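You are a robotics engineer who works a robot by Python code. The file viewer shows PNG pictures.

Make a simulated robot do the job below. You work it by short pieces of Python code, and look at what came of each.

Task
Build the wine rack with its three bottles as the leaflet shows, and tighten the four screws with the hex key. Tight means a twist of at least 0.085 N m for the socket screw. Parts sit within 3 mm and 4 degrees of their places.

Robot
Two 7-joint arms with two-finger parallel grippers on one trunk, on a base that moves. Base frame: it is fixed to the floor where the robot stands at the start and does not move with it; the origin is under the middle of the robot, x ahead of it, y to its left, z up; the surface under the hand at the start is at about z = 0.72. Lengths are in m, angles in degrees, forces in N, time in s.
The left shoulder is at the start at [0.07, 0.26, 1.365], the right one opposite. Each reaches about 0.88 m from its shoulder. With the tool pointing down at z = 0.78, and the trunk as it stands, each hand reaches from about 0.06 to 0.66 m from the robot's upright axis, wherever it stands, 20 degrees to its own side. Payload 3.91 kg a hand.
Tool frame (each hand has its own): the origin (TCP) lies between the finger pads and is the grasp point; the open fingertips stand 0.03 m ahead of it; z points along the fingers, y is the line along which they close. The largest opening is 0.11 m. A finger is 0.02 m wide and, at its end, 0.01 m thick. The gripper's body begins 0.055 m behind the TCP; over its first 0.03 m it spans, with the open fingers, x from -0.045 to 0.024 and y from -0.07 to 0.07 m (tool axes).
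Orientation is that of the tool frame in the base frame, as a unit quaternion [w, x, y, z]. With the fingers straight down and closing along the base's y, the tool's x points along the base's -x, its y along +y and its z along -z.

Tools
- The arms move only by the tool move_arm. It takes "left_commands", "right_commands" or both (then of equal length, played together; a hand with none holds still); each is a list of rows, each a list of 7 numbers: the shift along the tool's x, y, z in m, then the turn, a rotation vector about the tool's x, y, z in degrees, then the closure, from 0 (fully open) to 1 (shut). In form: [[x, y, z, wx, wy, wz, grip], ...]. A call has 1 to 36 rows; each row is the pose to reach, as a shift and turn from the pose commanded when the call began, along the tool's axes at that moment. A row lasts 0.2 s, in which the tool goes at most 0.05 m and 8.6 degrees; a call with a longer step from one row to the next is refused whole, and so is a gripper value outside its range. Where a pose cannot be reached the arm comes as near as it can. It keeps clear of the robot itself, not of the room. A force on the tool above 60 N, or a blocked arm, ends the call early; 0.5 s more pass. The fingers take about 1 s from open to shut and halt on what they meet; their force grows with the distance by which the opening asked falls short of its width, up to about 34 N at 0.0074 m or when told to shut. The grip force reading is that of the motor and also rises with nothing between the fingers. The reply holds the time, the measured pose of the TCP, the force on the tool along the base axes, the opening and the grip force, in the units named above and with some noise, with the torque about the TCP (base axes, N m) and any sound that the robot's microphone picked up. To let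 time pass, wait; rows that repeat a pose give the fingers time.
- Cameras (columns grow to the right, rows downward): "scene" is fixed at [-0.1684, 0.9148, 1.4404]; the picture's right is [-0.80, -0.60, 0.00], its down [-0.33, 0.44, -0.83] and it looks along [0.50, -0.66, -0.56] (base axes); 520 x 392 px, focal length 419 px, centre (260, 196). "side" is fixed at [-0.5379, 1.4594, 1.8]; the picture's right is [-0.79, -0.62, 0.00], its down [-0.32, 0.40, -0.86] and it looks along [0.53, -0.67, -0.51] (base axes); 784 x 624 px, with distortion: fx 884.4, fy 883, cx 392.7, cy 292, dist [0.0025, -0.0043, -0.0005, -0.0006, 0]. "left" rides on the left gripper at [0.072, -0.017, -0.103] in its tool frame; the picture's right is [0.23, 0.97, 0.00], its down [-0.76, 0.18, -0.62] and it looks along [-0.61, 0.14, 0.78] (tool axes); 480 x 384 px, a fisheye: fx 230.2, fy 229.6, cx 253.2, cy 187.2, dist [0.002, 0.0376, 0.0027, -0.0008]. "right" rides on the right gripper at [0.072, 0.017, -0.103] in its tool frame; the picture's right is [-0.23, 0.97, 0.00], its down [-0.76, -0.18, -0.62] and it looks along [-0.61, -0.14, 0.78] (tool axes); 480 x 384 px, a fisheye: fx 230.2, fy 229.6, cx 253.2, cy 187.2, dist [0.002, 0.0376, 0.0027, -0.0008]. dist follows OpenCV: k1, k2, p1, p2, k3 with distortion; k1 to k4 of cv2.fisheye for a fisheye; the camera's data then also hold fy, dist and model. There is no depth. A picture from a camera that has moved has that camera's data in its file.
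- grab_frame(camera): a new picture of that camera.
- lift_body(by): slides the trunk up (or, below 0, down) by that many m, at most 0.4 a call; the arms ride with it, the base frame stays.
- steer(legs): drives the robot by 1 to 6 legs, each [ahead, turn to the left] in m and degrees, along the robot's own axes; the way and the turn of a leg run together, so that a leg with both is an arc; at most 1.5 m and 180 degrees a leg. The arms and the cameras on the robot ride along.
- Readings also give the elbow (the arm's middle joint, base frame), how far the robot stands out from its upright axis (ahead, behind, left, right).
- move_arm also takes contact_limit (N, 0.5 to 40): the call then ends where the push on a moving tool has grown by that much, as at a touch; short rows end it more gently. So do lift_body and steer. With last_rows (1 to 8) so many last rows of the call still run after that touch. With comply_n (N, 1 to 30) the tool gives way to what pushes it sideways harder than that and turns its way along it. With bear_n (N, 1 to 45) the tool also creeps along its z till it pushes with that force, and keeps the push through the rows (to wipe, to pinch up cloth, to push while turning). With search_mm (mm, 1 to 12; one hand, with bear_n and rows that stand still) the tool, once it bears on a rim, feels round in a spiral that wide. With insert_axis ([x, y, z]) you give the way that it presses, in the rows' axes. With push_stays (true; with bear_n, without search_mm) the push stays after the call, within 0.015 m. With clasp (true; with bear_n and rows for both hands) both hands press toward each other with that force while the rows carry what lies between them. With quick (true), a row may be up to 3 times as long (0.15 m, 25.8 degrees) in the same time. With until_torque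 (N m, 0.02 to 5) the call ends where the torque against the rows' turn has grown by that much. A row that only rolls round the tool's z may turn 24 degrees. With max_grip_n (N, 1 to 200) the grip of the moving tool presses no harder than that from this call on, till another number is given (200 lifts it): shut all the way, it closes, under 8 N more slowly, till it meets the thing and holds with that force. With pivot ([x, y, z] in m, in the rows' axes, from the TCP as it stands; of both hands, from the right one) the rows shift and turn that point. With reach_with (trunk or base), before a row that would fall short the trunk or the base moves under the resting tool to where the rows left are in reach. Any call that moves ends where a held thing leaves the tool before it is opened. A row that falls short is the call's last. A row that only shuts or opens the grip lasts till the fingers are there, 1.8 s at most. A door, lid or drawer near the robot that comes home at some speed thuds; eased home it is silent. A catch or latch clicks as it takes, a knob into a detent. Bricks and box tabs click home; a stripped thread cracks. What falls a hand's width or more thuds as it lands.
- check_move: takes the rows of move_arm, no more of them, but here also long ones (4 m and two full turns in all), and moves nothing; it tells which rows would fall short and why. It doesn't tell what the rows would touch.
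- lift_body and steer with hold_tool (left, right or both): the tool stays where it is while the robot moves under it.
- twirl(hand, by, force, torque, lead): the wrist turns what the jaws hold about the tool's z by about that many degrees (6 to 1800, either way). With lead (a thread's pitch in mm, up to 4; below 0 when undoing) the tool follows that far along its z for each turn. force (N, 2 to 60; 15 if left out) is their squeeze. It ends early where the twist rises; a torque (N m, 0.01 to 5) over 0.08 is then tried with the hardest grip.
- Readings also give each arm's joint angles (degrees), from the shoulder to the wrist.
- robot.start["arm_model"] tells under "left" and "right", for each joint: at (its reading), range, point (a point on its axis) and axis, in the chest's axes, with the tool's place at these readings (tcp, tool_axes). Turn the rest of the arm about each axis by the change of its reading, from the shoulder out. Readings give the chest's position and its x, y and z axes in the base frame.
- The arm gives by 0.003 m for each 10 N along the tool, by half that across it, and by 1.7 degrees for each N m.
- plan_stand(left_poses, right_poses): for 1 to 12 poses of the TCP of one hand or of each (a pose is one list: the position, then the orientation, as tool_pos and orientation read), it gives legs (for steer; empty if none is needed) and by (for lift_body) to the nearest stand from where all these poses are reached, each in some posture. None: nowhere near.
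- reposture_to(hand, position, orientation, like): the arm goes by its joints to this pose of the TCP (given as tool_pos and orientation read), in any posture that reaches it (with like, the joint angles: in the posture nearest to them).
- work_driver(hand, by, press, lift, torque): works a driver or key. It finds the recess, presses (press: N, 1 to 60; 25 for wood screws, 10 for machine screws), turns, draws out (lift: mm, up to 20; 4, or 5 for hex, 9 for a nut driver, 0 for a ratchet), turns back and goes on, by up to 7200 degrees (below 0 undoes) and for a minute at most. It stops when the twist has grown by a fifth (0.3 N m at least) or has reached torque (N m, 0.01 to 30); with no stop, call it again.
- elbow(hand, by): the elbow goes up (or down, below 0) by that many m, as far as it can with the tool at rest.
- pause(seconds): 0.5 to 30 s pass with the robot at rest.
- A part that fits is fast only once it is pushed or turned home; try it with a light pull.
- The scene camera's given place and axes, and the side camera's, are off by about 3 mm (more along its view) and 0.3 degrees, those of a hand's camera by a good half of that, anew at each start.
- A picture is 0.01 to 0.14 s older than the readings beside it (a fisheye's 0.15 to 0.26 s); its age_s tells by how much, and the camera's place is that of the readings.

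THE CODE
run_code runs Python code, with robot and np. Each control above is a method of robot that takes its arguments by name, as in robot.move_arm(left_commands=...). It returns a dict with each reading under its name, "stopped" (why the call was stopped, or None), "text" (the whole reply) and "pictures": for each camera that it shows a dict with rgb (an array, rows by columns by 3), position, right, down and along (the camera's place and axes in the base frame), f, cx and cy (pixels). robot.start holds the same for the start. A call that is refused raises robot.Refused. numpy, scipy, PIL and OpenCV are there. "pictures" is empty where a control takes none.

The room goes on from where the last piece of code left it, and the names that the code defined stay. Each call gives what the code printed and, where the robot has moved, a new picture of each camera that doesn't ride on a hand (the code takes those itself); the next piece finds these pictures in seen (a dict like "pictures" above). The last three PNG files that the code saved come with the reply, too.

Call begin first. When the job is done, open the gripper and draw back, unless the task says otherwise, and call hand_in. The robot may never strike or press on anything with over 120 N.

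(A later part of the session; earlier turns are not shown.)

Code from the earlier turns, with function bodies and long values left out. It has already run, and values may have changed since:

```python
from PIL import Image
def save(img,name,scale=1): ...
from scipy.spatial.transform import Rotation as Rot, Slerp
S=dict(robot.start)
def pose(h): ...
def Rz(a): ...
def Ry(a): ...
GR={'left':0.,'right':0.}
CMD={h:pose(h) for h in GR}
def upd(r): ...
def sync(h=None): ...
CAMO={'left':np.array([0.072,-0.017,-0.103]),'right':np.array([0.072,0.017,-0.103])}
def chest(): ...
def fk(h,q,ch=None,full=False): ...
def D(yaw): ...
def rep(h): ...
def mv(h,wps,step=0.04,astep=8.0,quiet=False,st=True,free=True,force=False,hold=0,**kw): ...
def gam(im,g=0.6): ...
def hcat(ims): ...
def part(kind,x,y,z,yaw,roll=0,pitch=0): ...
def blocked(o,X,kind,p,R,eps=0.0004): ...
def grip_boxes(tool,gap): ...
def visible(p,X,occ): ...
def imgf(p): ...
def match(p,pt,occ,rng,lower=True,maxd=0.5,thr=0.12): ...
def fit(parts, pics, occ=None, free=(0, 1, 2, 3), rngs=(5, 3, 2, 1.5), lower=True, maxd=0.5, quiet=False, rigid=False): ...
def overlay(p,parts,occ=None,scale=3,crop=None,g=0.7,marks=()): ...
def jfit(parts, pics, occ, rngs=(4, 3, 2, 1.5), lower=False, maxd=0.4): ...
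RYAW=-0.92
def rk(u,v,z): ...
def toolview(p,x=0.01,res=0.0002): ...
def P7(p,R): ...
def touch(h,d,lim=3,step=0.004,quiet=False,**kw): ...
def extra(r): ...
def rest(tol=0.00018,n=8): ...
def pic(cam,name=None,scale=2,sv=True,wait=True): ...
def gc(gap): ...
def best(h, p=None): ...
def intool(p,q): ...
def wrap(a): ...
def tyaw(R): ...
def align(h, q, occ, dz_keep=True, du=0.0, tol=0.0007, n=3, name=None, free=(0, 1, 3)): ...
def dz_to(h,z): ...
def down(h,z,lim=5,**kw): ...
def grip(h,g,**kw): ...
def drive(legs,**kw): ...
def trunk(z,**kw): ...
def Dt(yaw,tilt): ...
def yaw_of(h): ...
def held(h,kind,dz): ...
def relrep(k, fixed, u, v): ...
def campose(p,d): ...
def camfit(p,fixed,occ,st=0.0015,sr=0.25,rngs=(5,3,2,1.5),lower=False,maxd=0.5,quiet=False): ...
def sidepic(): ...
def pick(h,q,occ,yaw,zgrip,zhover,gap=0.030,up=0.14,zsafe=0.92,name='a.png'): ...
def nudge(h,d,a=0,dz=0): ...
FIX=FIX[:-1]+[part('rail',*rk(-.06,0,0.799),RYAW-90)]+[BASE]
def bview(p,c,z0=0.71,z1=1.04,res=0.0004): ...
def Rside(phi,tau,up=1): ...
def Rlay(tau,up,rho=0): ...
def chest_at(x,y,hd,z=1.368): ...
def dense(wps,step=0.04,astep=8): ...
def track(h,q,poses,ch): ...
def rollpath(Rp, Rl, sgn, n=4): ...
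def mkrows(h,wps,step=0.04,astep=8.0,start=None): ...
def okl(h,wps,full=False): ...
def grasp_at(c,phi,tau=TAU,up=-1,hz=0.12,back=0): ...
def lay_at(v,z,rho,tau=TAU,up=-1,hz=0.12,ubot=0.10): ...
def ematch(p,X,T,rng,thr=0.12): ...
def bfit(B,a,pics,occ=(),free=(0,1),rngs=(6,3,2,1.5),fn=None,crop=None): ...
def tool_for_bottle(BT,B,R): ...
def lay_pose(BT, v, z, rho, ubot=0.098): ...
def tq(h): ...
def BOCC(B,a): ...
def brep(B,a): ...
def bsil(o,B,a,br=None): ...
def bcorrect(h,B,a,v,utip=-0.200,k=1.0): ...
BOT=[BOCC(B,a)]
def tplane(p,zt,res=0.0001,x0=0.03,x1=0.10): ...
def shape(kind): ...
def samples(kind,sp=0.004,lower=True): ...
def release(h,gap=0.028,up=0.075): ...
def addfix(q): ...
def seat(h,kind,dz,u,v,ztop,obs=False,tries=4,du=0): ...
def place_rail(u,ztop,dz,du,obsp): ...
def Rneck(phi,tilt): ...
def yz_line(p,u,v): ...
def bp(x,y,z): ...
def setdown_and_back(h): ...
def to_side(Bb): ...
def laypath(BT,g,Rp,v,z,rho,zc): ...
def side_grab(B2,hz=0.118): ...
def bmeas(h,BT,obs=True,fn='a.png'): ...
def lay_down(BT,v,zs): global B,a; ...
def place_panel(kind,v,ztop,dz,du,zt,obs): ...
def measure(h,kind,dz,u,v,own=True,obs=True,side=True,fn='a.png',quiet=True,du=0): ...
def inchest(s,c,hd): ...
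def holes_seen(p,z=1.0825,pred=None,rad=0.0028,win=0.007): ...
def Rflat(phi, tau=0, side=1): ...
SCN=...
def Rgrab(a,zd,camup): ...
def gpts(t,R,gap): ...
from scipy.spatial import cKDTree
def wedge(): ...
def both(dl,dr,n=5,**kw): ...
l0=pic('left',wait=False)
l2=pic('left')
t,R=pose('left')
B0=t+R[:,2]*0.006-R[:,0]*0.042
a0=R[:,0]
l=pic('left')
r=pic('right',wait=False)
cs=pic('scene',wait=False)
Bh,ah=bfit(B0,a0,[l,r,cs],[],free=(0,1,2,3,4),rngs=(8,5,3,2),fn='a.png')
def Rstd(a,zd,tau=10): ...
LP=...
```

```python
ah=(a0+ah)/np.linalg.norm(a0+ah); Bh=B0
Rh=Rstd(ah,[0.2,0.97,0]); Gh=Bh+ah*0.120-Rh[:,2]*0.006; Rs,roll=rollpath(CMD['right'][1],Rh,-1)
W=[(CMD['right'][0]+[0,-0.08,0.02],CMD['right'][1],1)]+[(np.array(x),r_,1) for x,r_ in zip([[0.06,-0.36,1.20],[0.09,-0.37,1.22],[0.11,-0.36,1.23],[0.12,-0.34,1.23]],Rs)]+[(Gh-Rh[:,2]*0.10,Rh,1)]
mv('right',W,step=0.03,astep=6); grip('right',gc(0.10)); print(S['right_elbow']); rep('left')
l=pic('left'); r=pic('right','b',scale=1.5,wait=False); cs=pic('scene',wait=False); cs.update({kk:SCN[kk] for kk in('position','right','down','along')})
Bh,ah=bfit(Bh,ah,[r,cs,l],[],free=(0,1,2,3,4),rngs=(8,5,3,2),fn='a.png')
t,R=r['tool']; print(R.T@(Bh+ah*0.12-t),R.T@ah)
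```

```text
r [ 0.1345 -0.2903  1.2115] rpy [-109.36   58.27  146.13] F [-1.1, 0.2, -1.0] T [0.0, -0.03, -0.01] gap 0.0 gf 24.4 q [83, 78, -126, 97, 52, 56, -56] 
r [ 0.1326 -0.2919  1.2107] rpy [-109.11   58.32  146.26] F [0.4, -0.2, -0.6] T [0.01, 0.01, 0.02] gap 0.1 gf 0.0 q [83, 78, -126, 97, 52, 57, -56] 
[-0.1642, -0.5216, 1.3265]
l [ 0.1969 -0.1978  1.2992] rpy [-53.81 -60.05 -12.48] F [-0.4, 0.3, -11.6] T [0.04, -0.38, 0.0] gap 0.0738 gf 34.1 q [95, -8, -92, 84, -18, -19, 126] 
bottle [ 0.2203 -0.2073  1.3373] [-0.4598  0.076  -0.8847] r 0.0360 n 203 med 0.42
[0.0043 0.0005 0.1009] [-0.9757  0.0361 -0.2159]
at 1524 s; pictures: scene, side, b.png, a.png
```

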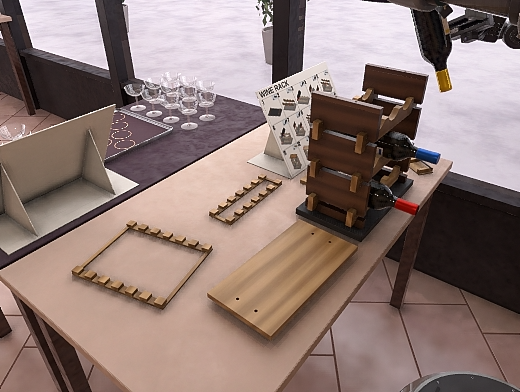

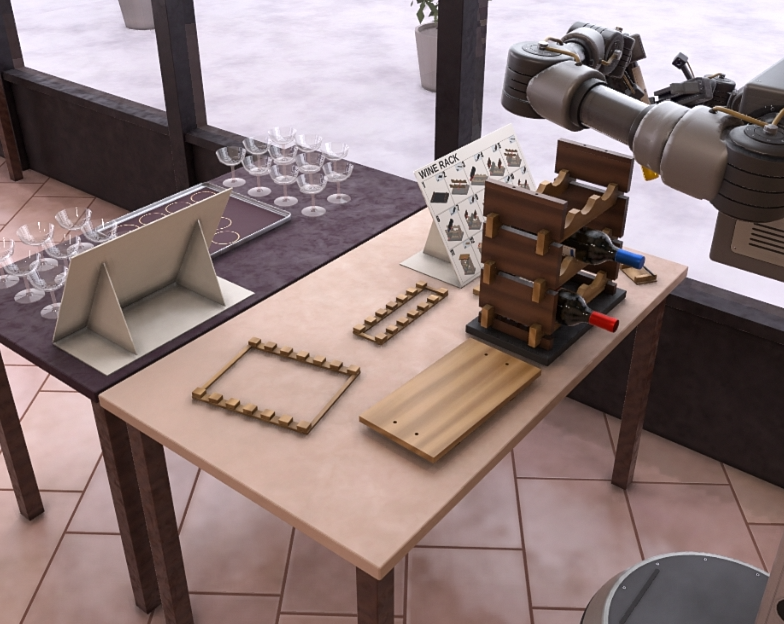

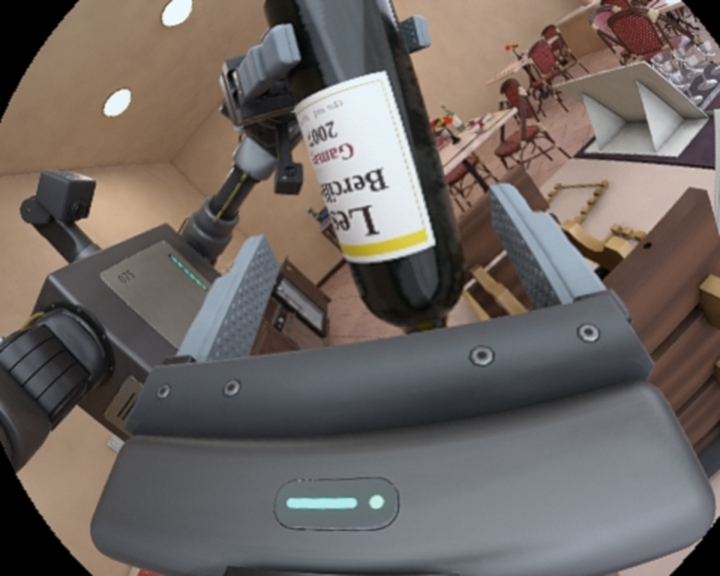

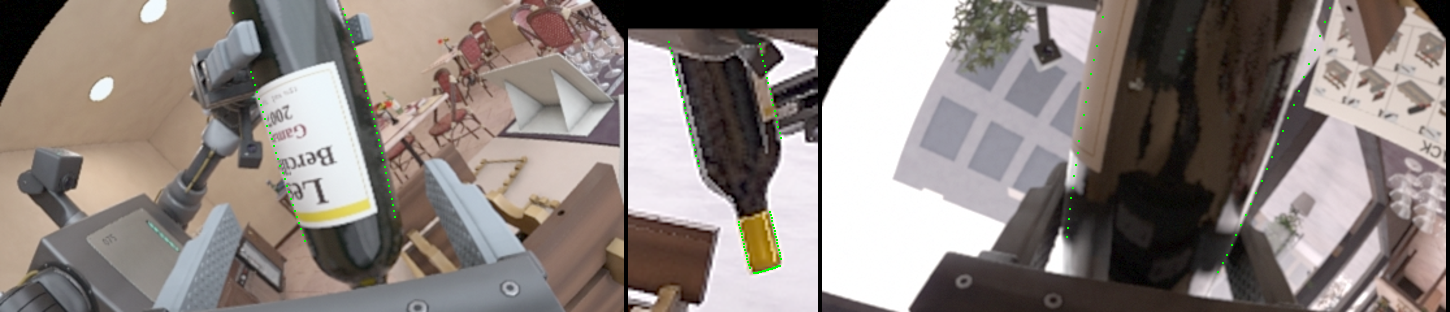

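```python
t,R=CMD['right']; Rm=pose('right')[1]
mv('right',[(t+Rm@[0.004,0.0003,0.03],R@Rz(-2.0)),(t+Rm@[0.004,0.0003,0.094],R@Rz(-2.0))],step=0.005,contact_limit=3,free=False)
assert not S['stopped']
grip('right',gc(0.082)); grip('right',1); rep('left')
r=pic('right','b',scale=1.2)
```

```text
r [ 0.1607 -0.2052  1.2302] rpy [-110.87   60.23  144.15] F [-0.6, 0.0, -0.6] T [-0.02, -0.02, 0.02] gap 0.1 gf 0.1 q [87, 73, -124, 107, 39, 43, -68] 
r [ 0.1606 -0.2042  1.2297] rpy [-110.95   60.17  144.13] F [0.0, -0.6, 0.3] T [0.01, -0.01, -0.01] gap 0.0821 gf 0.0 q [87, 73, -124, 107, 39, 43, -68] 
r [ 0.1612 -0.205   1.2294] rpy [-110.59   60.01  144.29] F [3.3, -1.2, 0.1] T [0.04, 0.01, 0.05] gap 0.0742 gf 33.8 q [87, 73, -124, 107, 39, 43, -68] 
l [ 0.1954 -0.1986  1.3009] rpy [-53.97 -59.59 -12.6 ] F [-3.3, 1.3, -9.5] T [0.13, -0.02, -0.14] gap 0.0738 gf 33.9 q [95, -8, -91, 84, -19, -18, 127]
at 1533 s; pictures: scene, side, b.png
```

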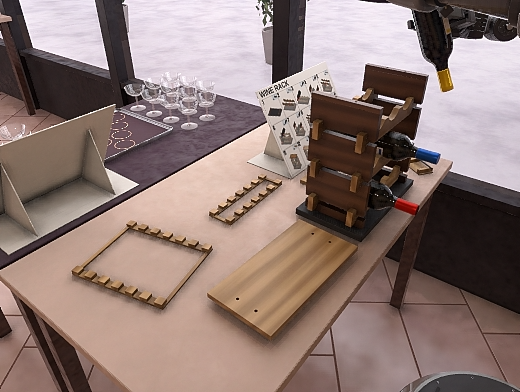

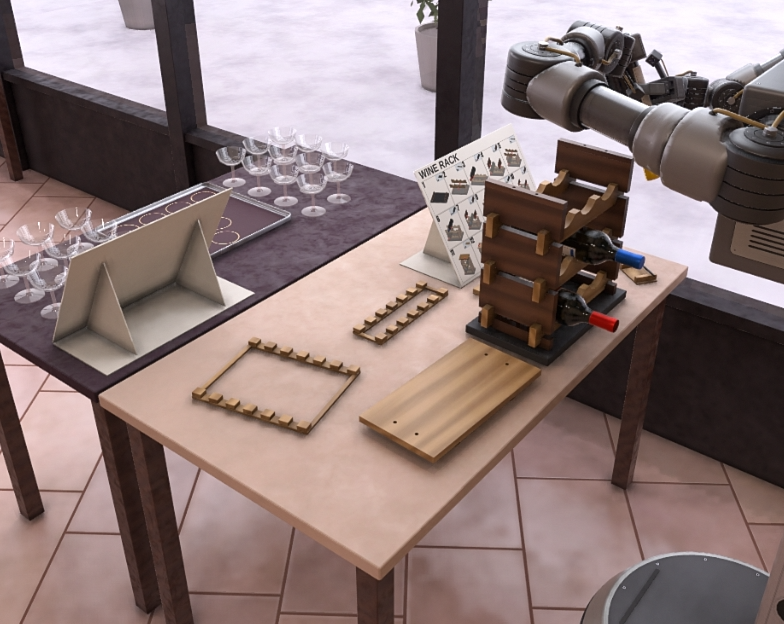

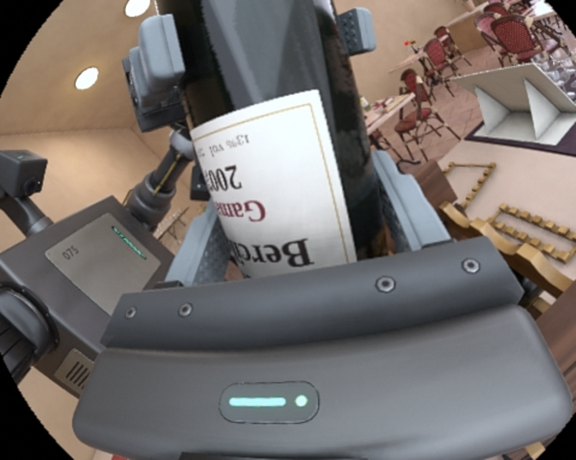

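```python
GPr=pose('right'); BT=(GPr[1].T@(Bh-GPr[0]),GPr[1].T@ah)
grip('left',gc(0.082)); rep('right'); assert S['right_contact_force'][2]<-9
grip('left',gc(0.104))
t,R=CMD['left']; mv('left',[(t-R[:,2]*0.11,R)],step=0.008,contact_limit=4)
l=pic('left'); r=pic('right',wait=False); cs=pic('scene',wait=False); cs.update({kk:SCN[kk] for kk in('position','right','down','along')})
t,R=pose('right'); Bh,ah=bfit(t+R@BT[0],R@BT[1],[r,cs,l],[],free=(0,1,2,3,4),rngs=(6,4,3,2),fn='a.png'); BT=(R.T@(Bh-t),R.T@ah); print(BT)
# --- room model for clearance checks
def obox(name,c,half,R=np.eye(3)): return (name,np.array(c,float),np.array(half,float),R)
def room():
    Rr=Rz(RYAW); O=[obox('table',[0.43,0.105,0.70],[0.365,0.62,0.02]),obox('table2',[1.2,0.1,0.78],[0.4,0.65,0.1]),
       obox('rack',rk(0,0,(0.72+RTOP)/2),[0.104,0.179,(RTOP-0.72)/2],Rr),obox('leaflet',[0.541,-0.298,0.8485],[0.15,0.212,0.003],Ry(-60)),
       obox('wall',[0.3,-0.80,1.0],[2,0.06,1.0]),obox('keyholder',[0.165,-0.41,0.735],[0.055,0.05,0.017]),obox('screws',[0.413,-0.155,0.735],[0.02,0.08,0.02])]
    for v,z in NECKS: O+=[obox('neck',rk(-0.17,v,z),[0.031,0.015,0.015],Rr),obox('shoulder',rk(-0.12,v,z),[0.022,0.033,0.033],Rr)]
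    return O+EXTRA
RTOP=1.083; NECKS=[(0.0875,0.819),(0,0.928)]; EXTRA=[obox('board',[0.223,0.3005,0.736],[0.089,0.174,0.016],Rz(-2.6))]; HELD={'left':None,'right':None}
def hand_pts(h,t,R,gap=None):
    gap=S[h+'_finger_gap'] if gap is None else gap; P=[]
    for s_ in(-1,1):
        for z in(0.025,0.01,-0.01,-0.035): P.append([0,s_*(gap/2+0.005),z,0.010])
        for x in(-0.028,0.007): P.append([x,s_*0.05,-0.072,0.02])
    P+=[[-0.01,0,-0.085,0.035],[0,0,-0.13,0.042],[0,0,-0.19,0.055],list(CAMO[h])+[0.03]]
    if HELD[h] is not None: P+=list(HELD[h])
    P=np.array(P); return np.c_[t+P[:,:3]@R.T,P[:,3]]
def clear(P,skip=()):
    best_=(9,'')
    for n,c,hf,R in room():
        if n in skip: continue
        d=np.abs((P[:,:3]-c)@R)-hf; d=np.linalg.norm(np.maximum(d,0),axis=1)+np.minimum(d.max(1),0)-P[:,3]
        if d.min()<best_[0]: best_=(round(float(d.min()),3),n)
    return best_
def body_pts():
    P=[]; cp,cR=chest()
    for h in GR:
        P.append(hand_pts(h,*pose(h))); J=fk(h,S[h+'_joint angles'],full=True)[2]
        for i,j in((1,3),(3,4),(4,5)): P.append(np.c_[J[i]+np.linspace(0,1,6)[:,None]*(J[j]-J[i]),[0.062]*6])
    P.append(np.array([list(cp+cR@[x,y,z])+[0.02] for x in(0,0.115) for y in np.linspace(-.15,.15,7) for z in(-0.16,0)]))
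    P.append(np.array([list(cp+cR@[-0.15,y,0])[:2]+[z,0.03] for y in(-.04,.04) for z in np.arange(0.7,1.2,0.04)]))
    return np.vstack(P)
_drive,_trunk,_mv=drive,trunk,mv
def drive(legs,margin=0.025,**kw):
    P=body_pts(); x,y,hd=S['robot x, y, heading']; L=(P[:,:3]-[x,y,0])@Rz(hd); worst=(9,'')
    for ah_,tu in legs:
        for i in range(12):
            hd+=tu/24; x+=ah_/12*np.cos(np.radians(hd)); y+=ah_/12*np.sin(np.radians(hd)); hd+=tu/24
            worst=min(worst,clear(np.c_[L@Rz(hd).T+[x,y,0],P[:,3]]))
    if worst[0]<margin: raise RuntimeError('drive NOT DONE, clearance %s'%(worst,))
    print('clearance',worst,end=' '); _drive(legs,**kw)
def trunk(z,margin=0.025,**kw):
    P=body_pts(); dz=z-S['chest position'][2]; worst=min(clear(P+[0,0,dz*f,0]) for f in np.linspace(0.2,1,9))
    if worst[0]<margin and worst[0]<clear(P)[0]: raise RuntimeError('trunk NOT MOVED, clearance %s'%(worst,))
    print('clearance',worst,end=' '); _trunk(z,**kw)
def pclear(h,wps,skip=()):
    gap=max(S[h+'_finger_gap'],*[0.11*(1-(w[2] if len(w)>2 else GR[h])) for w in wps])
    return min(clear(hand_pts(h,p,R,gap),skip) for p,R in dense([CMD[h]]+list(wps),0.02,6)[1:])
def fly(h,wps,margin=0.015,skip=(),**kw):
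    c=pclear(h,wps,skip)
    if c[0]<margin: raise RuntimeError('NOT MOVED, clearance %s'%(c,))
    return mv(h,wps,**kw)
def bheld(BT): return np.array([list(BT[0]+BT[1]*s_)+[r_] for s_,r_ in[(0.025,0.042),(0.07,0.038),(0.12,0.038),(0.17,0.038),(0.2,0.036),(0.245,0.018),(0.285,0.018)]])
HELD['right']=bheld(BT); print(clear(body_pts()))
```

```text
l [ 0.1948 -0.198   1.2996] rpy [-53.93 -59.5  -12.68] F [1.6, -0.4, -0.7] T [-0.01, 0.02, -0.02] gap 0.0815 gf 0.0 q [95, -8, -91, 84, -19, -19, 127] 
r [ 0.1605 -0.2043  1.2272] rpy [-110.32   60.15  144.51] F [1.0, -0.1, -5.6] T [-0.05, 0.05, 0.03] gap 0.0742 gf 33.8 q [86, 73, -124, 107, 39, 43, -68] 
Traceback (most recent call last):
  File "code111", line 3, in <module>
    grip('left',gc(0.082)); rep('right'); assert S['right_contact_force'][2]<-9
                                                 ^^^^^^^^^^^^^^^^^^^^^^^^^^^^^^
AssertionError
at 1536 s; pictures: scene, side
```

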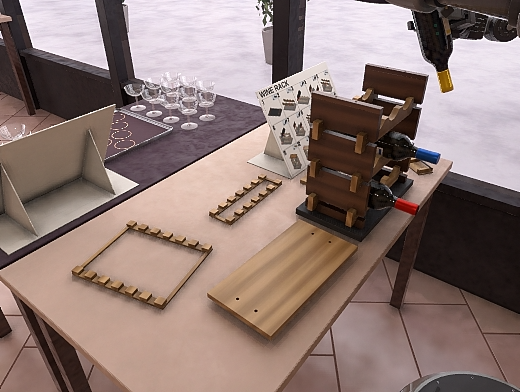

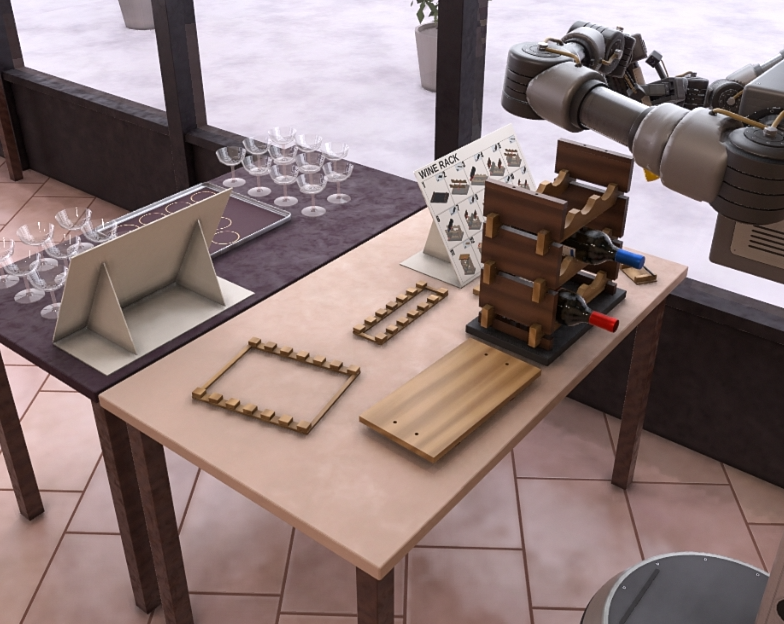

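```python
for i in range(2):
    upd(robot.pause(seconds=1.0)); print(S['right_mean force'],S['left_mean force'],S['right_finger_gap'],pose('right')[0])
r2=pic('right',wait=False); l2=pic('left',wait=False)
hcat([gam(Image.fromarray(q['rgb'][:250])) for q in(r,r2,l2)]).save('a.png')
```

```text
[-0.15, -0.3, -6.05] [0.08, 0.2, -0.12] 0.0742 [ 0.1605 -0.2043  1.2272]
[-0.17, -0.08, -5.92] [0.15, -0.28, -0.1] 0.0743 [ 0.1605 -0.2043  1.2272]
at 1538 s; pictures: scene, side, a.png
```

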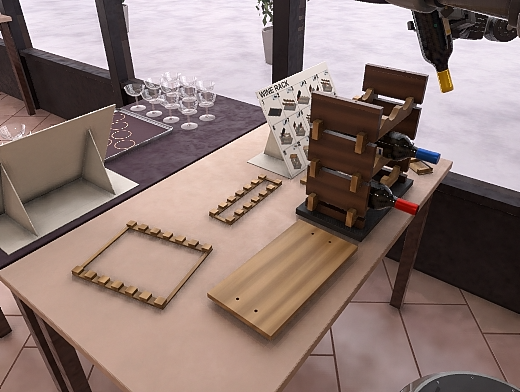

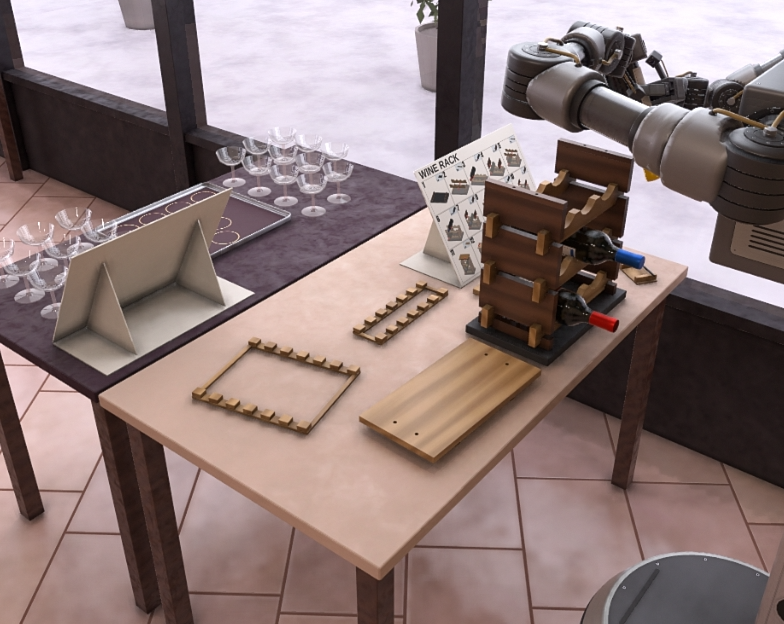

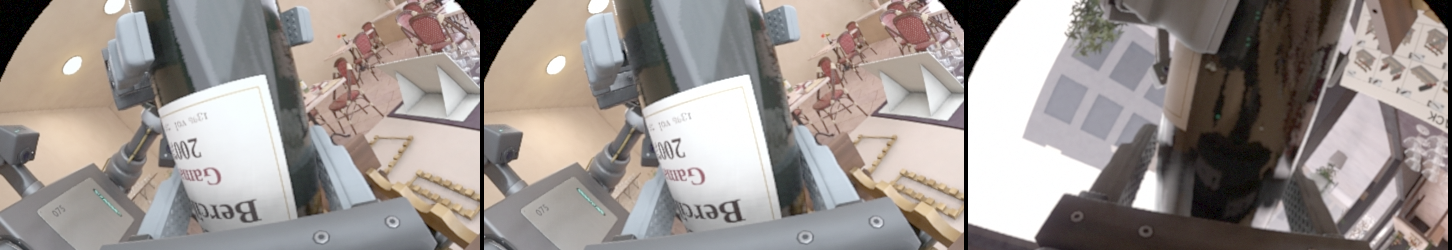

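```python
grip('left',gc(0.104)); rep('right')
r3=pic('right'); print(np.abs(r3['rgb'][90:200,190:290].astype(float)-r2['rgb'][90:200,190:290]).mean()); rep('right')
hcat([gam(Image.fromarray(q['rgb'][:250])) for q in(r2,r3)]).save('a.png')
```

```text
l [ 0.195  -0.1973  1.3002] rpy [-53.81 -60.07 -12.78] F [-0.1, -0.8, 0.3] T [0.02, 0.04, 0.03] gap 0.1039 gf 0.2 q [95, -8, -91, 84, -19, -19, 127] 
r [ 0.1605 -0.2043  1.2272] rpy [-110.32   60.15  144.51] F [0.4, 0.6, -5.9] T [-0.07, 0.04, 0.01] gap 0.0743 gf 34.2 q [86, 73, -124, 107, 39, 43, -68] 
8.105151515151515
r [ 0.1605 -0.2043  1.2272] rpy [-110.32   60.15  144.51] F [0.7, 0.1, -6.1] T [-0.03, 0.02, 0.0] gap 0.0743 gf 33.6 q [86, 73, -124, 107, 39, 43, -68]
at 1540 s; pictures: scene, side, a.png
```

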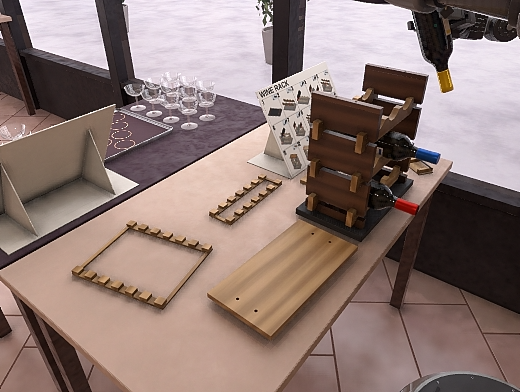

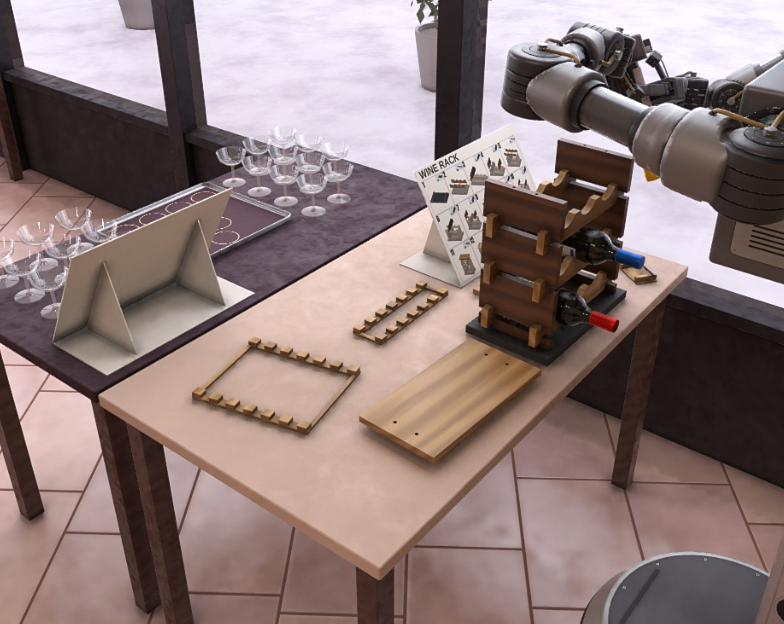

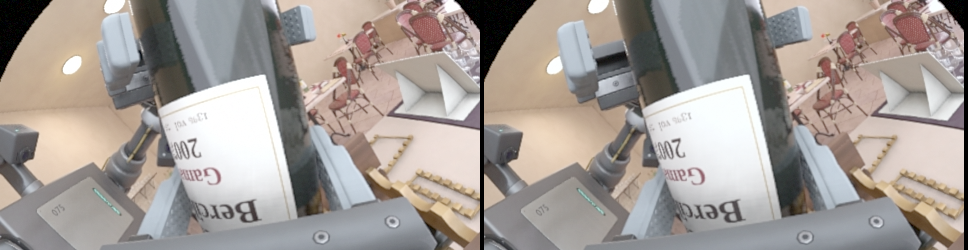

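```python
t,R=CMD['left']; mv('left',[(t-R[:,2]*0.11,R)],step=0.008,contact_limit=4); rep('right')
l=pic('left'); r=pic('right',wait=False); cs=pic('scene',wait=False); cs.update({kk:SCN[kk] for kk in('position','right','down','along')})
t,R=pose('right'); Bh,ah=bfit(t+R@BT[0],R@BT[1],[r,cs,l],[],free=(0,1,2,3,4),rngs=(6,4,3,2),fn='a.png'); BT=(R.T@(Bh-t),R.T@ah); print(BT)
def obox(name,c,half,R=np.eye(3)): return (name,np.array(c,float),np.array(half,float),R)
def room():
    Rr=Rz(RYAW); O=[obox('table',[0.43,0.105,0.70],[0.365,0.62,0.02]),obox('table2',[1.2,0.1,0.78],[0.4,0.65,0.1]),
       obox('rack',rk(0,0,(0.72+RTOP)/2),[0.104,0.179,(RTOP-0.72)/2],Rr),obox('leaflet',[0.541,-0.298,0.8485],[0.15,0.212,0.003],Ry(-60)),
       obox('wall',[0.3,-0.80,1.0],[2,0.06,1.0]),obox('keyholder',[0.165,-0.41,0.735],[0.055,0.05,0.017]),obox('screws',[0.413,-0.155,0.735],[0.02,0.08,0.02])]
    for v,z in NECKS: O+=[obox('neck',rk(-0.17,v,z),[0.031,0.015,0.015],Rr),obox('shoulder',rk(-0.12,v,z),[0.022,0.033,0.033],Rr)]
    return O+EXTRA
RTOP=1.083; NECKS=[(0.0875,0.819),(0,0.928)]; EXTRA=[obox('board',[0.223,0.3005,0.736],[0.089,0.174,0.016],Rz(-2.6))]; HELD={'left':None,'right':None}
def hand_pts(h,t,R,gap=None):
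    gap=S[h+'_finger_gap'] if gap is None else gap; P=[]
    for s_ in(-1,1):
        for z in(0.025,0.01,-0.01,-0.035): P.append([0,s_*(gap/2+0.005),z,0.010])
        for x in(-0.028,0.007): P.append([x,s_*0.05,-0.072,0.02])
    P+=[[-0.01,0,-0.085,0.035],[0,0,-0.13,0.042],[0,0,-0.19,0.055],list(CAMO[h])+[0.03]]
    if HELD[h] is not None: P+=list(HELD[h])
    P=np.array(P); return np.c_[t+P[:,:3]@R.T,P[:,3]]
def clear(P,skip=()):
    best_=(9,'')
    for n,c,hf,R in room():
        if n in skip: continue
        d=np.abs((P[:,:3]-c)@R)-hf; d=np.linalg.norm(np.maximum(d,0),axis=1)+np.minimum(d.max(1),0)-P[:,3]
        if d.min()<best_[0]: best_=(round(float(d.min()),3),n)
    return best_
def body_pts():
    P=[]; cp,cR=chest()
    for h in GR:
        P.append(hand_pts(h,*pose(h))); J=fk(h,S[h+'_joint angles'],full=True)[2]
        for i,j in((1,3),(3,4),(4,5)): P.append(np.c_[J[i]+np.linspace(0,1,6)[:,None]*(J[j]-J[i]),[0.062]*6])
    P.append(np.array([list(cp+cR@[x,y,z])+[0.02] for x in(0,0.115) for y in np.linspace(-.15,.15,7) for z in(-0.16,0)]))
    P.append(np.array([list(cp+cR@[-0.15,y,0])[:2]+[z,0.03] for y in(-.04,.04) for z in np.arange(0.7,1.2,0.04)]))
    return np.vstack(P)
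_drive,_trunk=drive,trunk
def drive(legs,margin=0.025,**kw):
    P=body_pts(); x,y,hd=S['robot x, y, heading']; L=(P[:,:3]-[x,y,0])@Rz(hd); worst=(9,'')
    for ah_,tu in legs:
        for i in range(12):
            hd+=tu/24; x+=ah_/12*np.cos(np.radians(hd)); y+=ah_/12*np.sin(np.radians(hd)); hd+=tu/24
            worst=min(worst,clear(np.c_[L@Rz(hd).T+[x,y,0],P[:,3]]))
    if worst[0]<margin: raise RuntimeError('drive NOT DONE, clearance %s'%(worst,))
    print('clearance',worst,end=' '); _drive(legs,**kw)
def trunk(z,margin=0.025,**kw):
    P=body_pts(); dz=z-S['chest position'][2]; worst=min(clear(P+[0,0,dz*f,0]) for f in np.linspace(0.2,1,9))
    if worst[0]<margin and worst[0]<clear(P)[0]: raise RuntimeError('trunk NOT MOVED, clearance %s'%(worst,))
    print('clearance',worst,end=' '); _trunk(z,**kw)
def pclear(h,wps,skip=()):
    gap=max(S[h+'_finger_gap'],*[0.11*(1-(w[2] if len(w)>2 else GR[h])) for w in wps])
    return min(clear(hand_pts(h,p,R,gap),skip) for p,R in dense([CMD[h]]+list(wps),0.02,6)[1:])
def fly(h,wps,margin=0.015,skip=(),**kw):
    c=pclear(h,wps,skip)
    if c[0]<margin: raise RuntimeError('NOT MOVED, clearance %s'%(c,))
    return mv(h,wps,**kw)
def bheld(BT): return np.array([list(BT[0]+BT[1]*s_)+[r_] for s_,r_ in[(0.025,0.042),(0.07,0.038),(0.12,0.038),(0.17,0.038),(0.2,0.036),(0.245,0.018),(0.285,0.018)]])
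HELD['right']=bheld(BT); print(clear(body_pts()))
```

```text
l [ 0.1615 -0.0999  1.3323] rpy [-53.81 -60.07 -12.78] F [-0.1, 0.7, -0.3] T [0.0, -0.01, -0.01] gap 0.1039 gf 0.0 q [99, 7, -88, 106, -24, -24, 134] 
r [ 0.1605 -0.2042  1.2272] rpy [-110.53   60.    144.53] F [0.2, -0.4, -5.3] T [-0.08, 0.03, 0.02] gap 0.0743 gf 34.1 q [87, 73, -124, 107, 38, 43, -68] 
bottle [ 0.2149 -0.2021  1.3341] [-0.4405 -0.0032 -0.8978] r 0.0360 n 207 med 0.42
(array([ 0.1142, -0.0034,  0.0368]), array([-0.9559,  0.0404, -0.2909]))
(0.024, 'rack')
at 1547 s; pictures: scene, side, a.png
```

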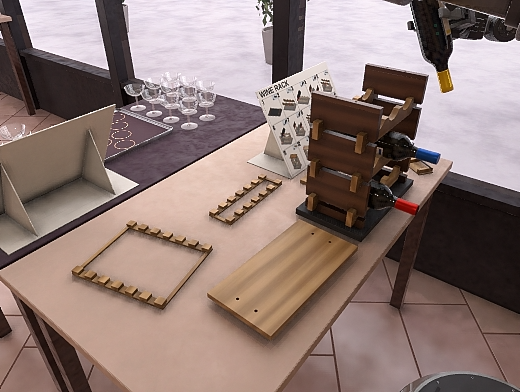

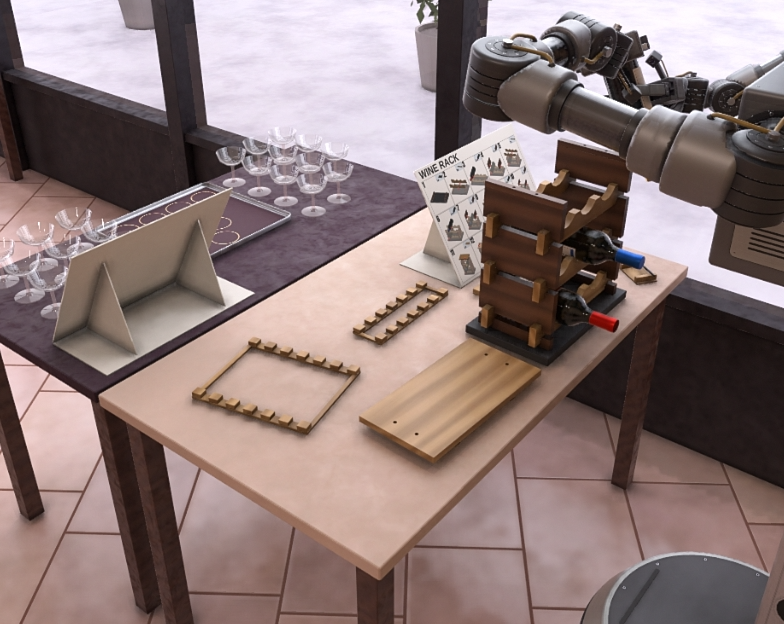

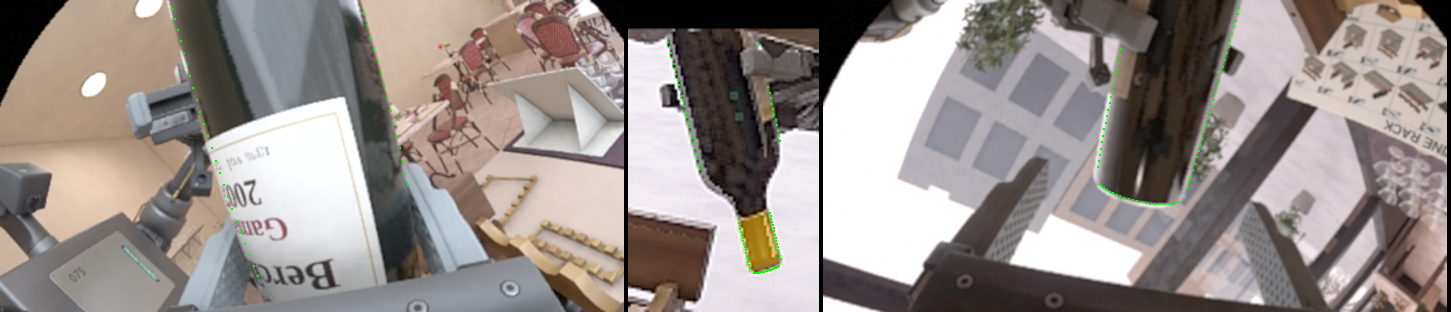

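```python
import time, inspect
print(len(FIX),[ (q['kind'],q['x'].round(4)) for q in FIX]); print(len(BOT)); print(NECKS,RTOP,EXTRA,HELD.keys())
s=sidepic(); save(s['rgb'],'a.png',1.5); c=pic('scene'); save(c['rgb'],'b.png',2)
```

```text
15 [('strip', array([ 0.2436,  0.0411,  0.769 , -0.92  ,  0.    ,  0.    ])), ('strip', array([ 0.239 , -0.2489,  0.769 , -0.92  ,  0.    ,  0.    ])), ('rail', array([  0.3013,  -0.1049,   0.799 , -90.92  ,   0.    ,   0.    ])), ('rail', array([  0.1813,  -0.1029,   0.799 , -90.92  ,   0.    ,   0.    ])), ('panel', array([ 0.2436,  0.0411,  0.879 , -0.92  ,  0.    ,  0.    ])), ('panel', array([ 0.239 , -0.2489,  0.879 , -0.92  ,  0.    ,  0.    ])), ('rail', array([  0.3013,  -0.1049,   0.909 , -90.92  ,   0.    ,   0.    ])), ('rail', array([  0.1813,  -0.1029,   0.909 , -90.92  ,   0.    ,   0.    ])), ('panel', array([ 0.2436,  0.0411,  0.9885, -0.92  ,  0.    ,  0.    ])), ('panel', array([ 0.239 , -0.2489,  0.9885, -0.92  ,  0.    ,  0.    ])), ('rail', array([  0.3013,  -0.1049,   1.0185, -90.92  ,   0.    ,   0.    ])), ('rail', array([  0.1813,  -0.1029,   1.0185, -90.92  ,   0.    ,   0.    ])), ('tpanel', array([ 0.239 , -0.2489,  1.0825, -0.92  ,  0.    ,  0.    ])), ('tpanel', array([ 0.2436,  0.0411,  1.0825, -0.92  ,  0.    ,  0.    ])), ((0.208, 0.358, 0.018), array([ 0.2413, -0.1039,  0.742 , -0.92  ,  0.    ,  0.    ]))]
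3
[(0.0875, 0.819), (0, 0.928)] 1.083 [('board', array([0.223 , 0.3005, 0.736 ]), array([0.089, 0.174, 0.016]), array([[ 0.999 ,  0.0454,  0.    ],
       [-0.0454,  0.999 , -0.    ],
       [-0.    ,  0.    ,  1.    ]]))] dict_keys(['left', 'right'])
at 1548 s; pictures: scene, side, a.png, b.png
```

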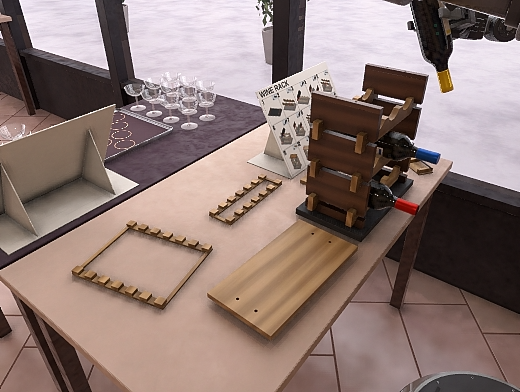

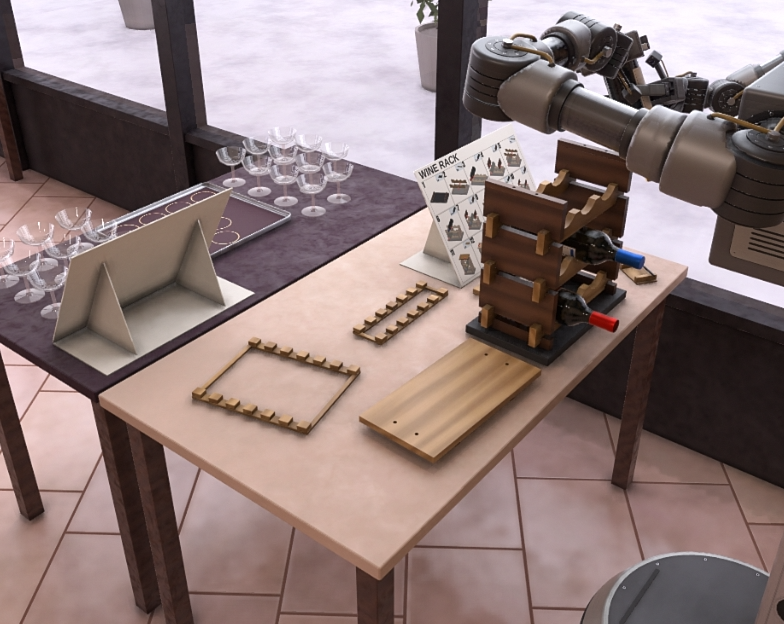

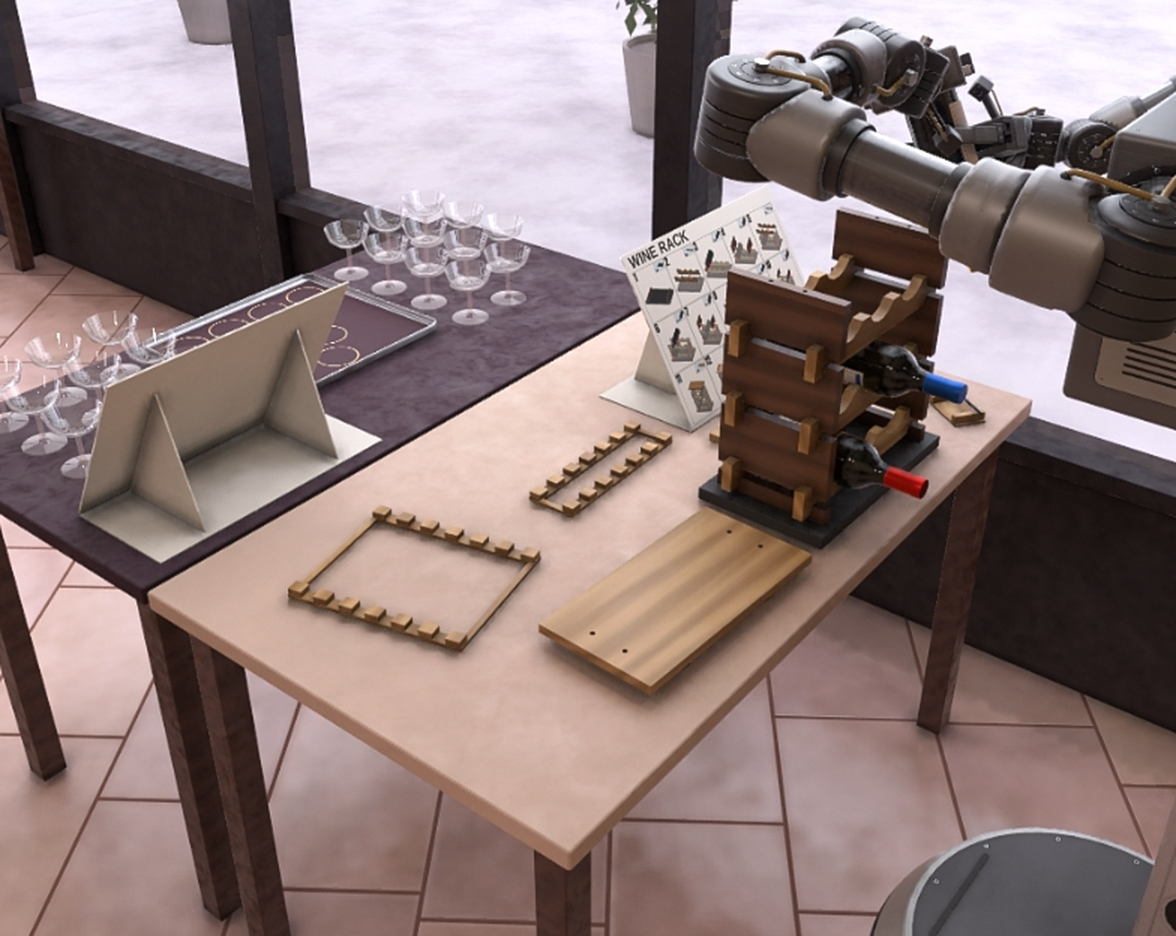

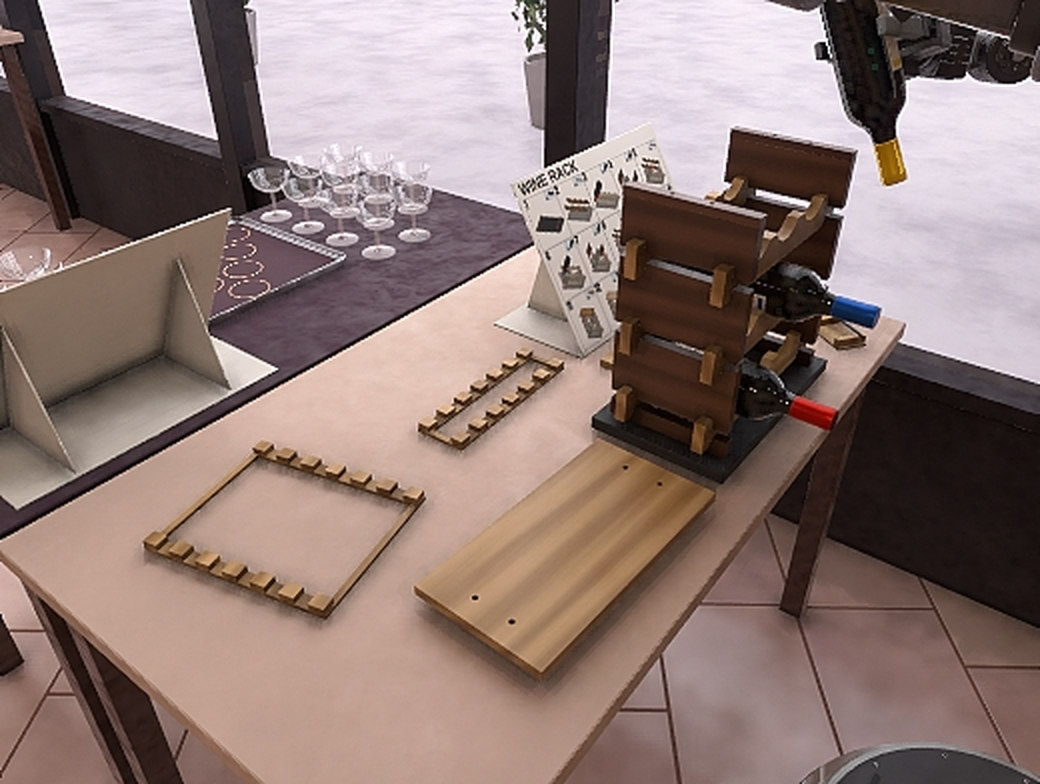

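```python
BOT.pop(); sync(); rep('left'); rep('right'); print(pose('left')[1].round(2)); print(pose('right')[1].round(2))
t,R=CMD['left']
fly('left',[(t+[-0.02,0.14,0.02],R)])
t,R=CMD['left']
for yw in(-180,-90,180,90):
    print(yw,np.degrees(Rot.from_matrix(D(yw)@R.T).magnitude()).round(0),okl('left',[(t+[0,0.1,-0.05],Rot.from_rotvec(0.5*Rot.from_matrix(D(yw)@R.T).as_rotvec()).as_matrix()@R),([0.2,0.2,1.2],D(yw))]))
pl_,Rl=lay_pose(BT,-0.0875,1.26,5); t,R=CMD['right']; print(pl_,Rl.round(2),np.degrees(Rot.from_matrix(Rl@R.T).as_rotvec()))
w=[(t+[0,0,0.03],R),(pl_+[-0.03,-0.05,0],Rl)]
print(pclear('right',w),okl('right',w))
```

```text
l [ 0.1616 -0.0999  1.3323] rpy [-53.81 -60.07 -12.78] F [-0.5, -0.2, -0.4] T [0.0, -0.01, -0.01] gap 0.1039 gf 0.0 q [99, 7, -88, 106, -24, -24, 134] 
r [ 0.1605 -0.2042  1.2272] rpy [-110.53   60.    144.53] F [-0.3, 0.7, -6.6] T [-0.01, 0.01, 0.01] gap 0.0743 gf 33.8 q [87, 73, -124, 107, 38, 43, -68] 
[[-0.49  0.81  0.32]
 [ 0.11  0.42 -0.9 ]
 [-0.87 -0.4  -0.29]]
[[ 0.41  0.86  0.3 ]
 [-0.29 -0.18  0.94]
 [ 0.87 -0.47  0.18]]
l [0.1389 0.0425 1.3547] rpy [-53.81 -60.07 -12.78] F [-0.4, -0.8, 0.0] T [-0.03, -0.01, 0.01] gap 0.1039 gf 0.1 q [101, 29, -86, 126, -27, -21, 137] 
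-180 144.0 18 rows: every row is in reach
-90 84.0 10 rows: every row is in reach
180 144.0 18 rows: every row is in reach
90 145.0 18 rows: left hand would fall short: row 4, 5, 6, 7, 8, 9, 10, 11, 12, 13, 14, 15, 16, 17, 18 (row 4: joint 7 at its end (1 is at the shoulder); short by 0.014 m and 9.0 degrees; another posture of the arm rea
[ 0.2179 -0.1898  1.2621] [[ 0.95 -0.06  0.29]
 [-0.08 -0.99  0.08]
 [ 0.29 -0.1  -0.95]] [-64.9631  54.9402 -41.6588]
(0.029, 'rack') 13 rows: every row is in reach
at 1551 s; pictures: scene, side
```

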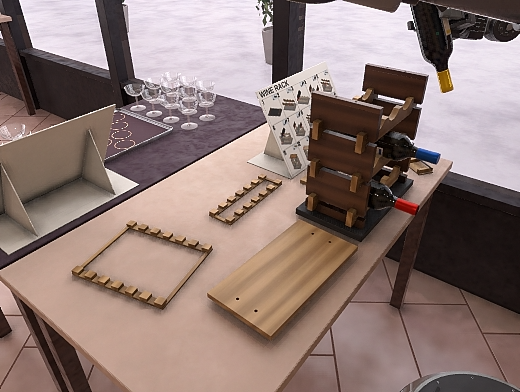

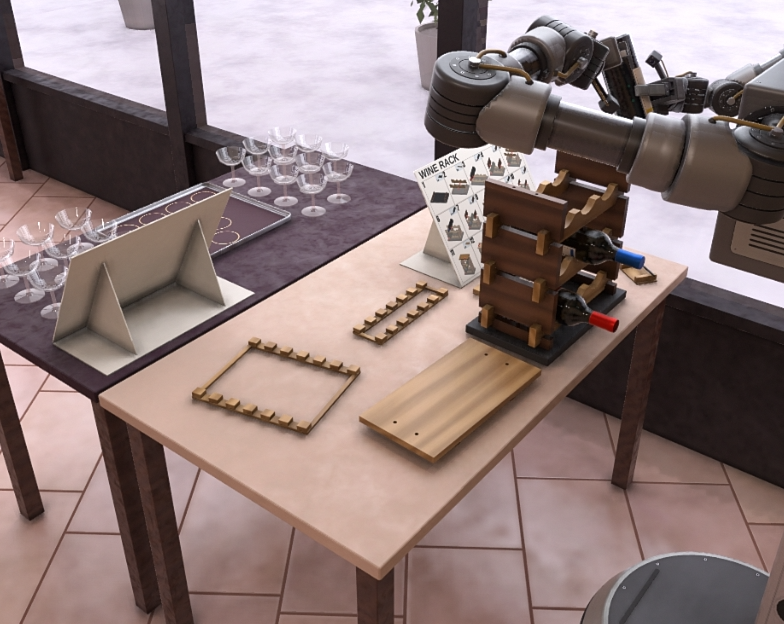

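```python
t,R=CMD['left']
w=[(t+[0,0.08,-0.03],Rot.from_rotvec(0.5*Rot.from_matrix(D(-90)@R.T).as_rotvec()).as_matrix()@R),([0.18,0.22,1.22],D(-90)),([0.18,0.25,1.18],D(-180))]
print(pclear('left',w),okl('left',w)); fly('left',w)
t,R=CMD['right']; w=[(t+[0,0,0.035],R),(pl_+[-0.03,-0.05,0.01],Rl)]
fly('right',w,step=0.02,astep=5); tq('right'); print(S['right_elbow'] if 'right_elbow' in S else [k for k in S])
```

```text
(0.127, 'rack') 21 rows: every row is in reach
l [0.1784 0.2499 1.1781] rpy [  0.    -0.34 180.  ] F [0.2, -0.3, 0.0] T [0.02, 0.0, 0.0] gap 0.1039 gf 0.0 q [124, 15, -127, 107, -55, 24, -2] 
r [ 0.1884 -0.2393  1.2757] rpy [ -6.18  17.03 175.13] F [0.1, -0.8, -11.8] T [0.01, 0.05, 0.03] gap 0.0743 gf 33.8 q [133, 50, -118, 114, -72, 14, -23] 
   torque in tool axes [ 0.01 -0.05 -0.02] force [-3.3  2.  11.2]
[-0.0605, -0.4293, 1.5274]
at 1564 s; pictures: scene, side
```

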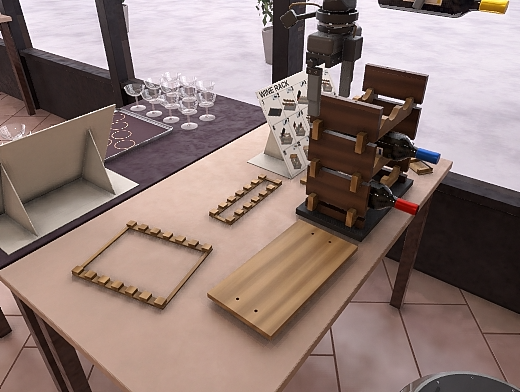

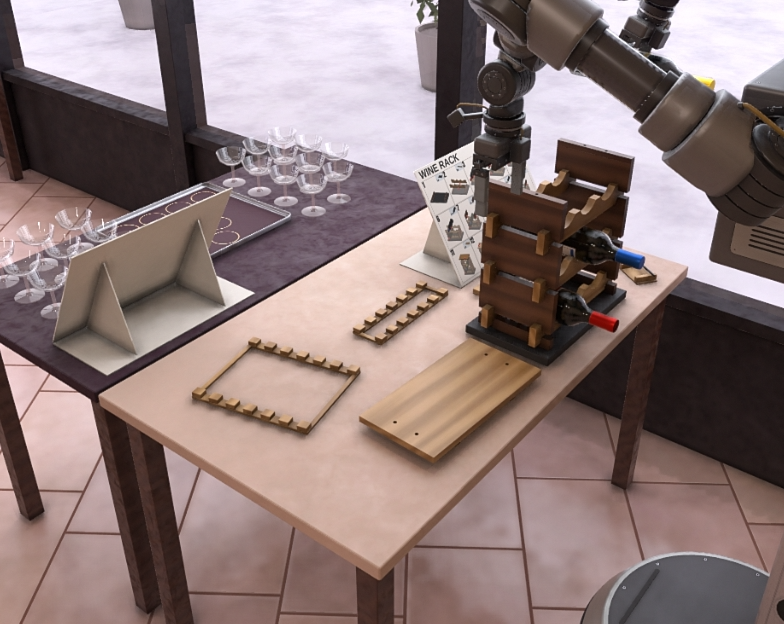

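```python
print(S['robot x, y, heading'],S['chest position'])
t,R=CMD['right']; fly('right',[(t+[-0.02,0.02,-0.08],R)],step=0.02)
trunk(1.405)
drive([[0,-22.5],[0.18,0]]); print(S['robot x, y, heading'],S['right_elbow'],S['left_elbow']); rep('left'); rep('right')
```

```text
[-0.3304, 0.1053, -0.2] [-0.3293, 0.1034, 1.3561]
r [ 0.1686 -0.2197  1.1938] rpy [ -5.94  16.93 175.17] F [0.4, -0.5, -12.3] T [0.03, 0.07, -0.03] gap 0.0743 gf 34.2 q [124, 51, -120, 123, -66, 2, -16] 
clearance (0.077, 'rack') chest [-0.3296, 0.1017, 1.4004] None []
clearance (0.104, 'wall') base [-0.169, 0.0366, -22.5] chest [-0.1653, 0.0336, 1.4011] None []
[-0.169, 0.0366, -22.5] [-0.0983, -0.5696, 1.5396] [0.3197, 0.1987, 1.5969]
l [ 0.3605 -0.0206  1.2255] rpy [  0.09  -0.45 158.1 ] F [0.0, -0.7, -0.1] T [0.01, 0.06, 0.0] gap 0.1039 gf 0.1 q [125, 15, -128, 107, -54, 25, -2] 
r [ 0.1744 -0.4529  1.2434] rpy [ -6.01  16.92 152.89] F [0.0, -0.1, -12.3] T [0.04, 0.06, -0.01] gap 0.0743 gf 33.2 q [126, 50, -120, 123, -66, 2, -16]
at 1576 s; pictures: scene, side
```

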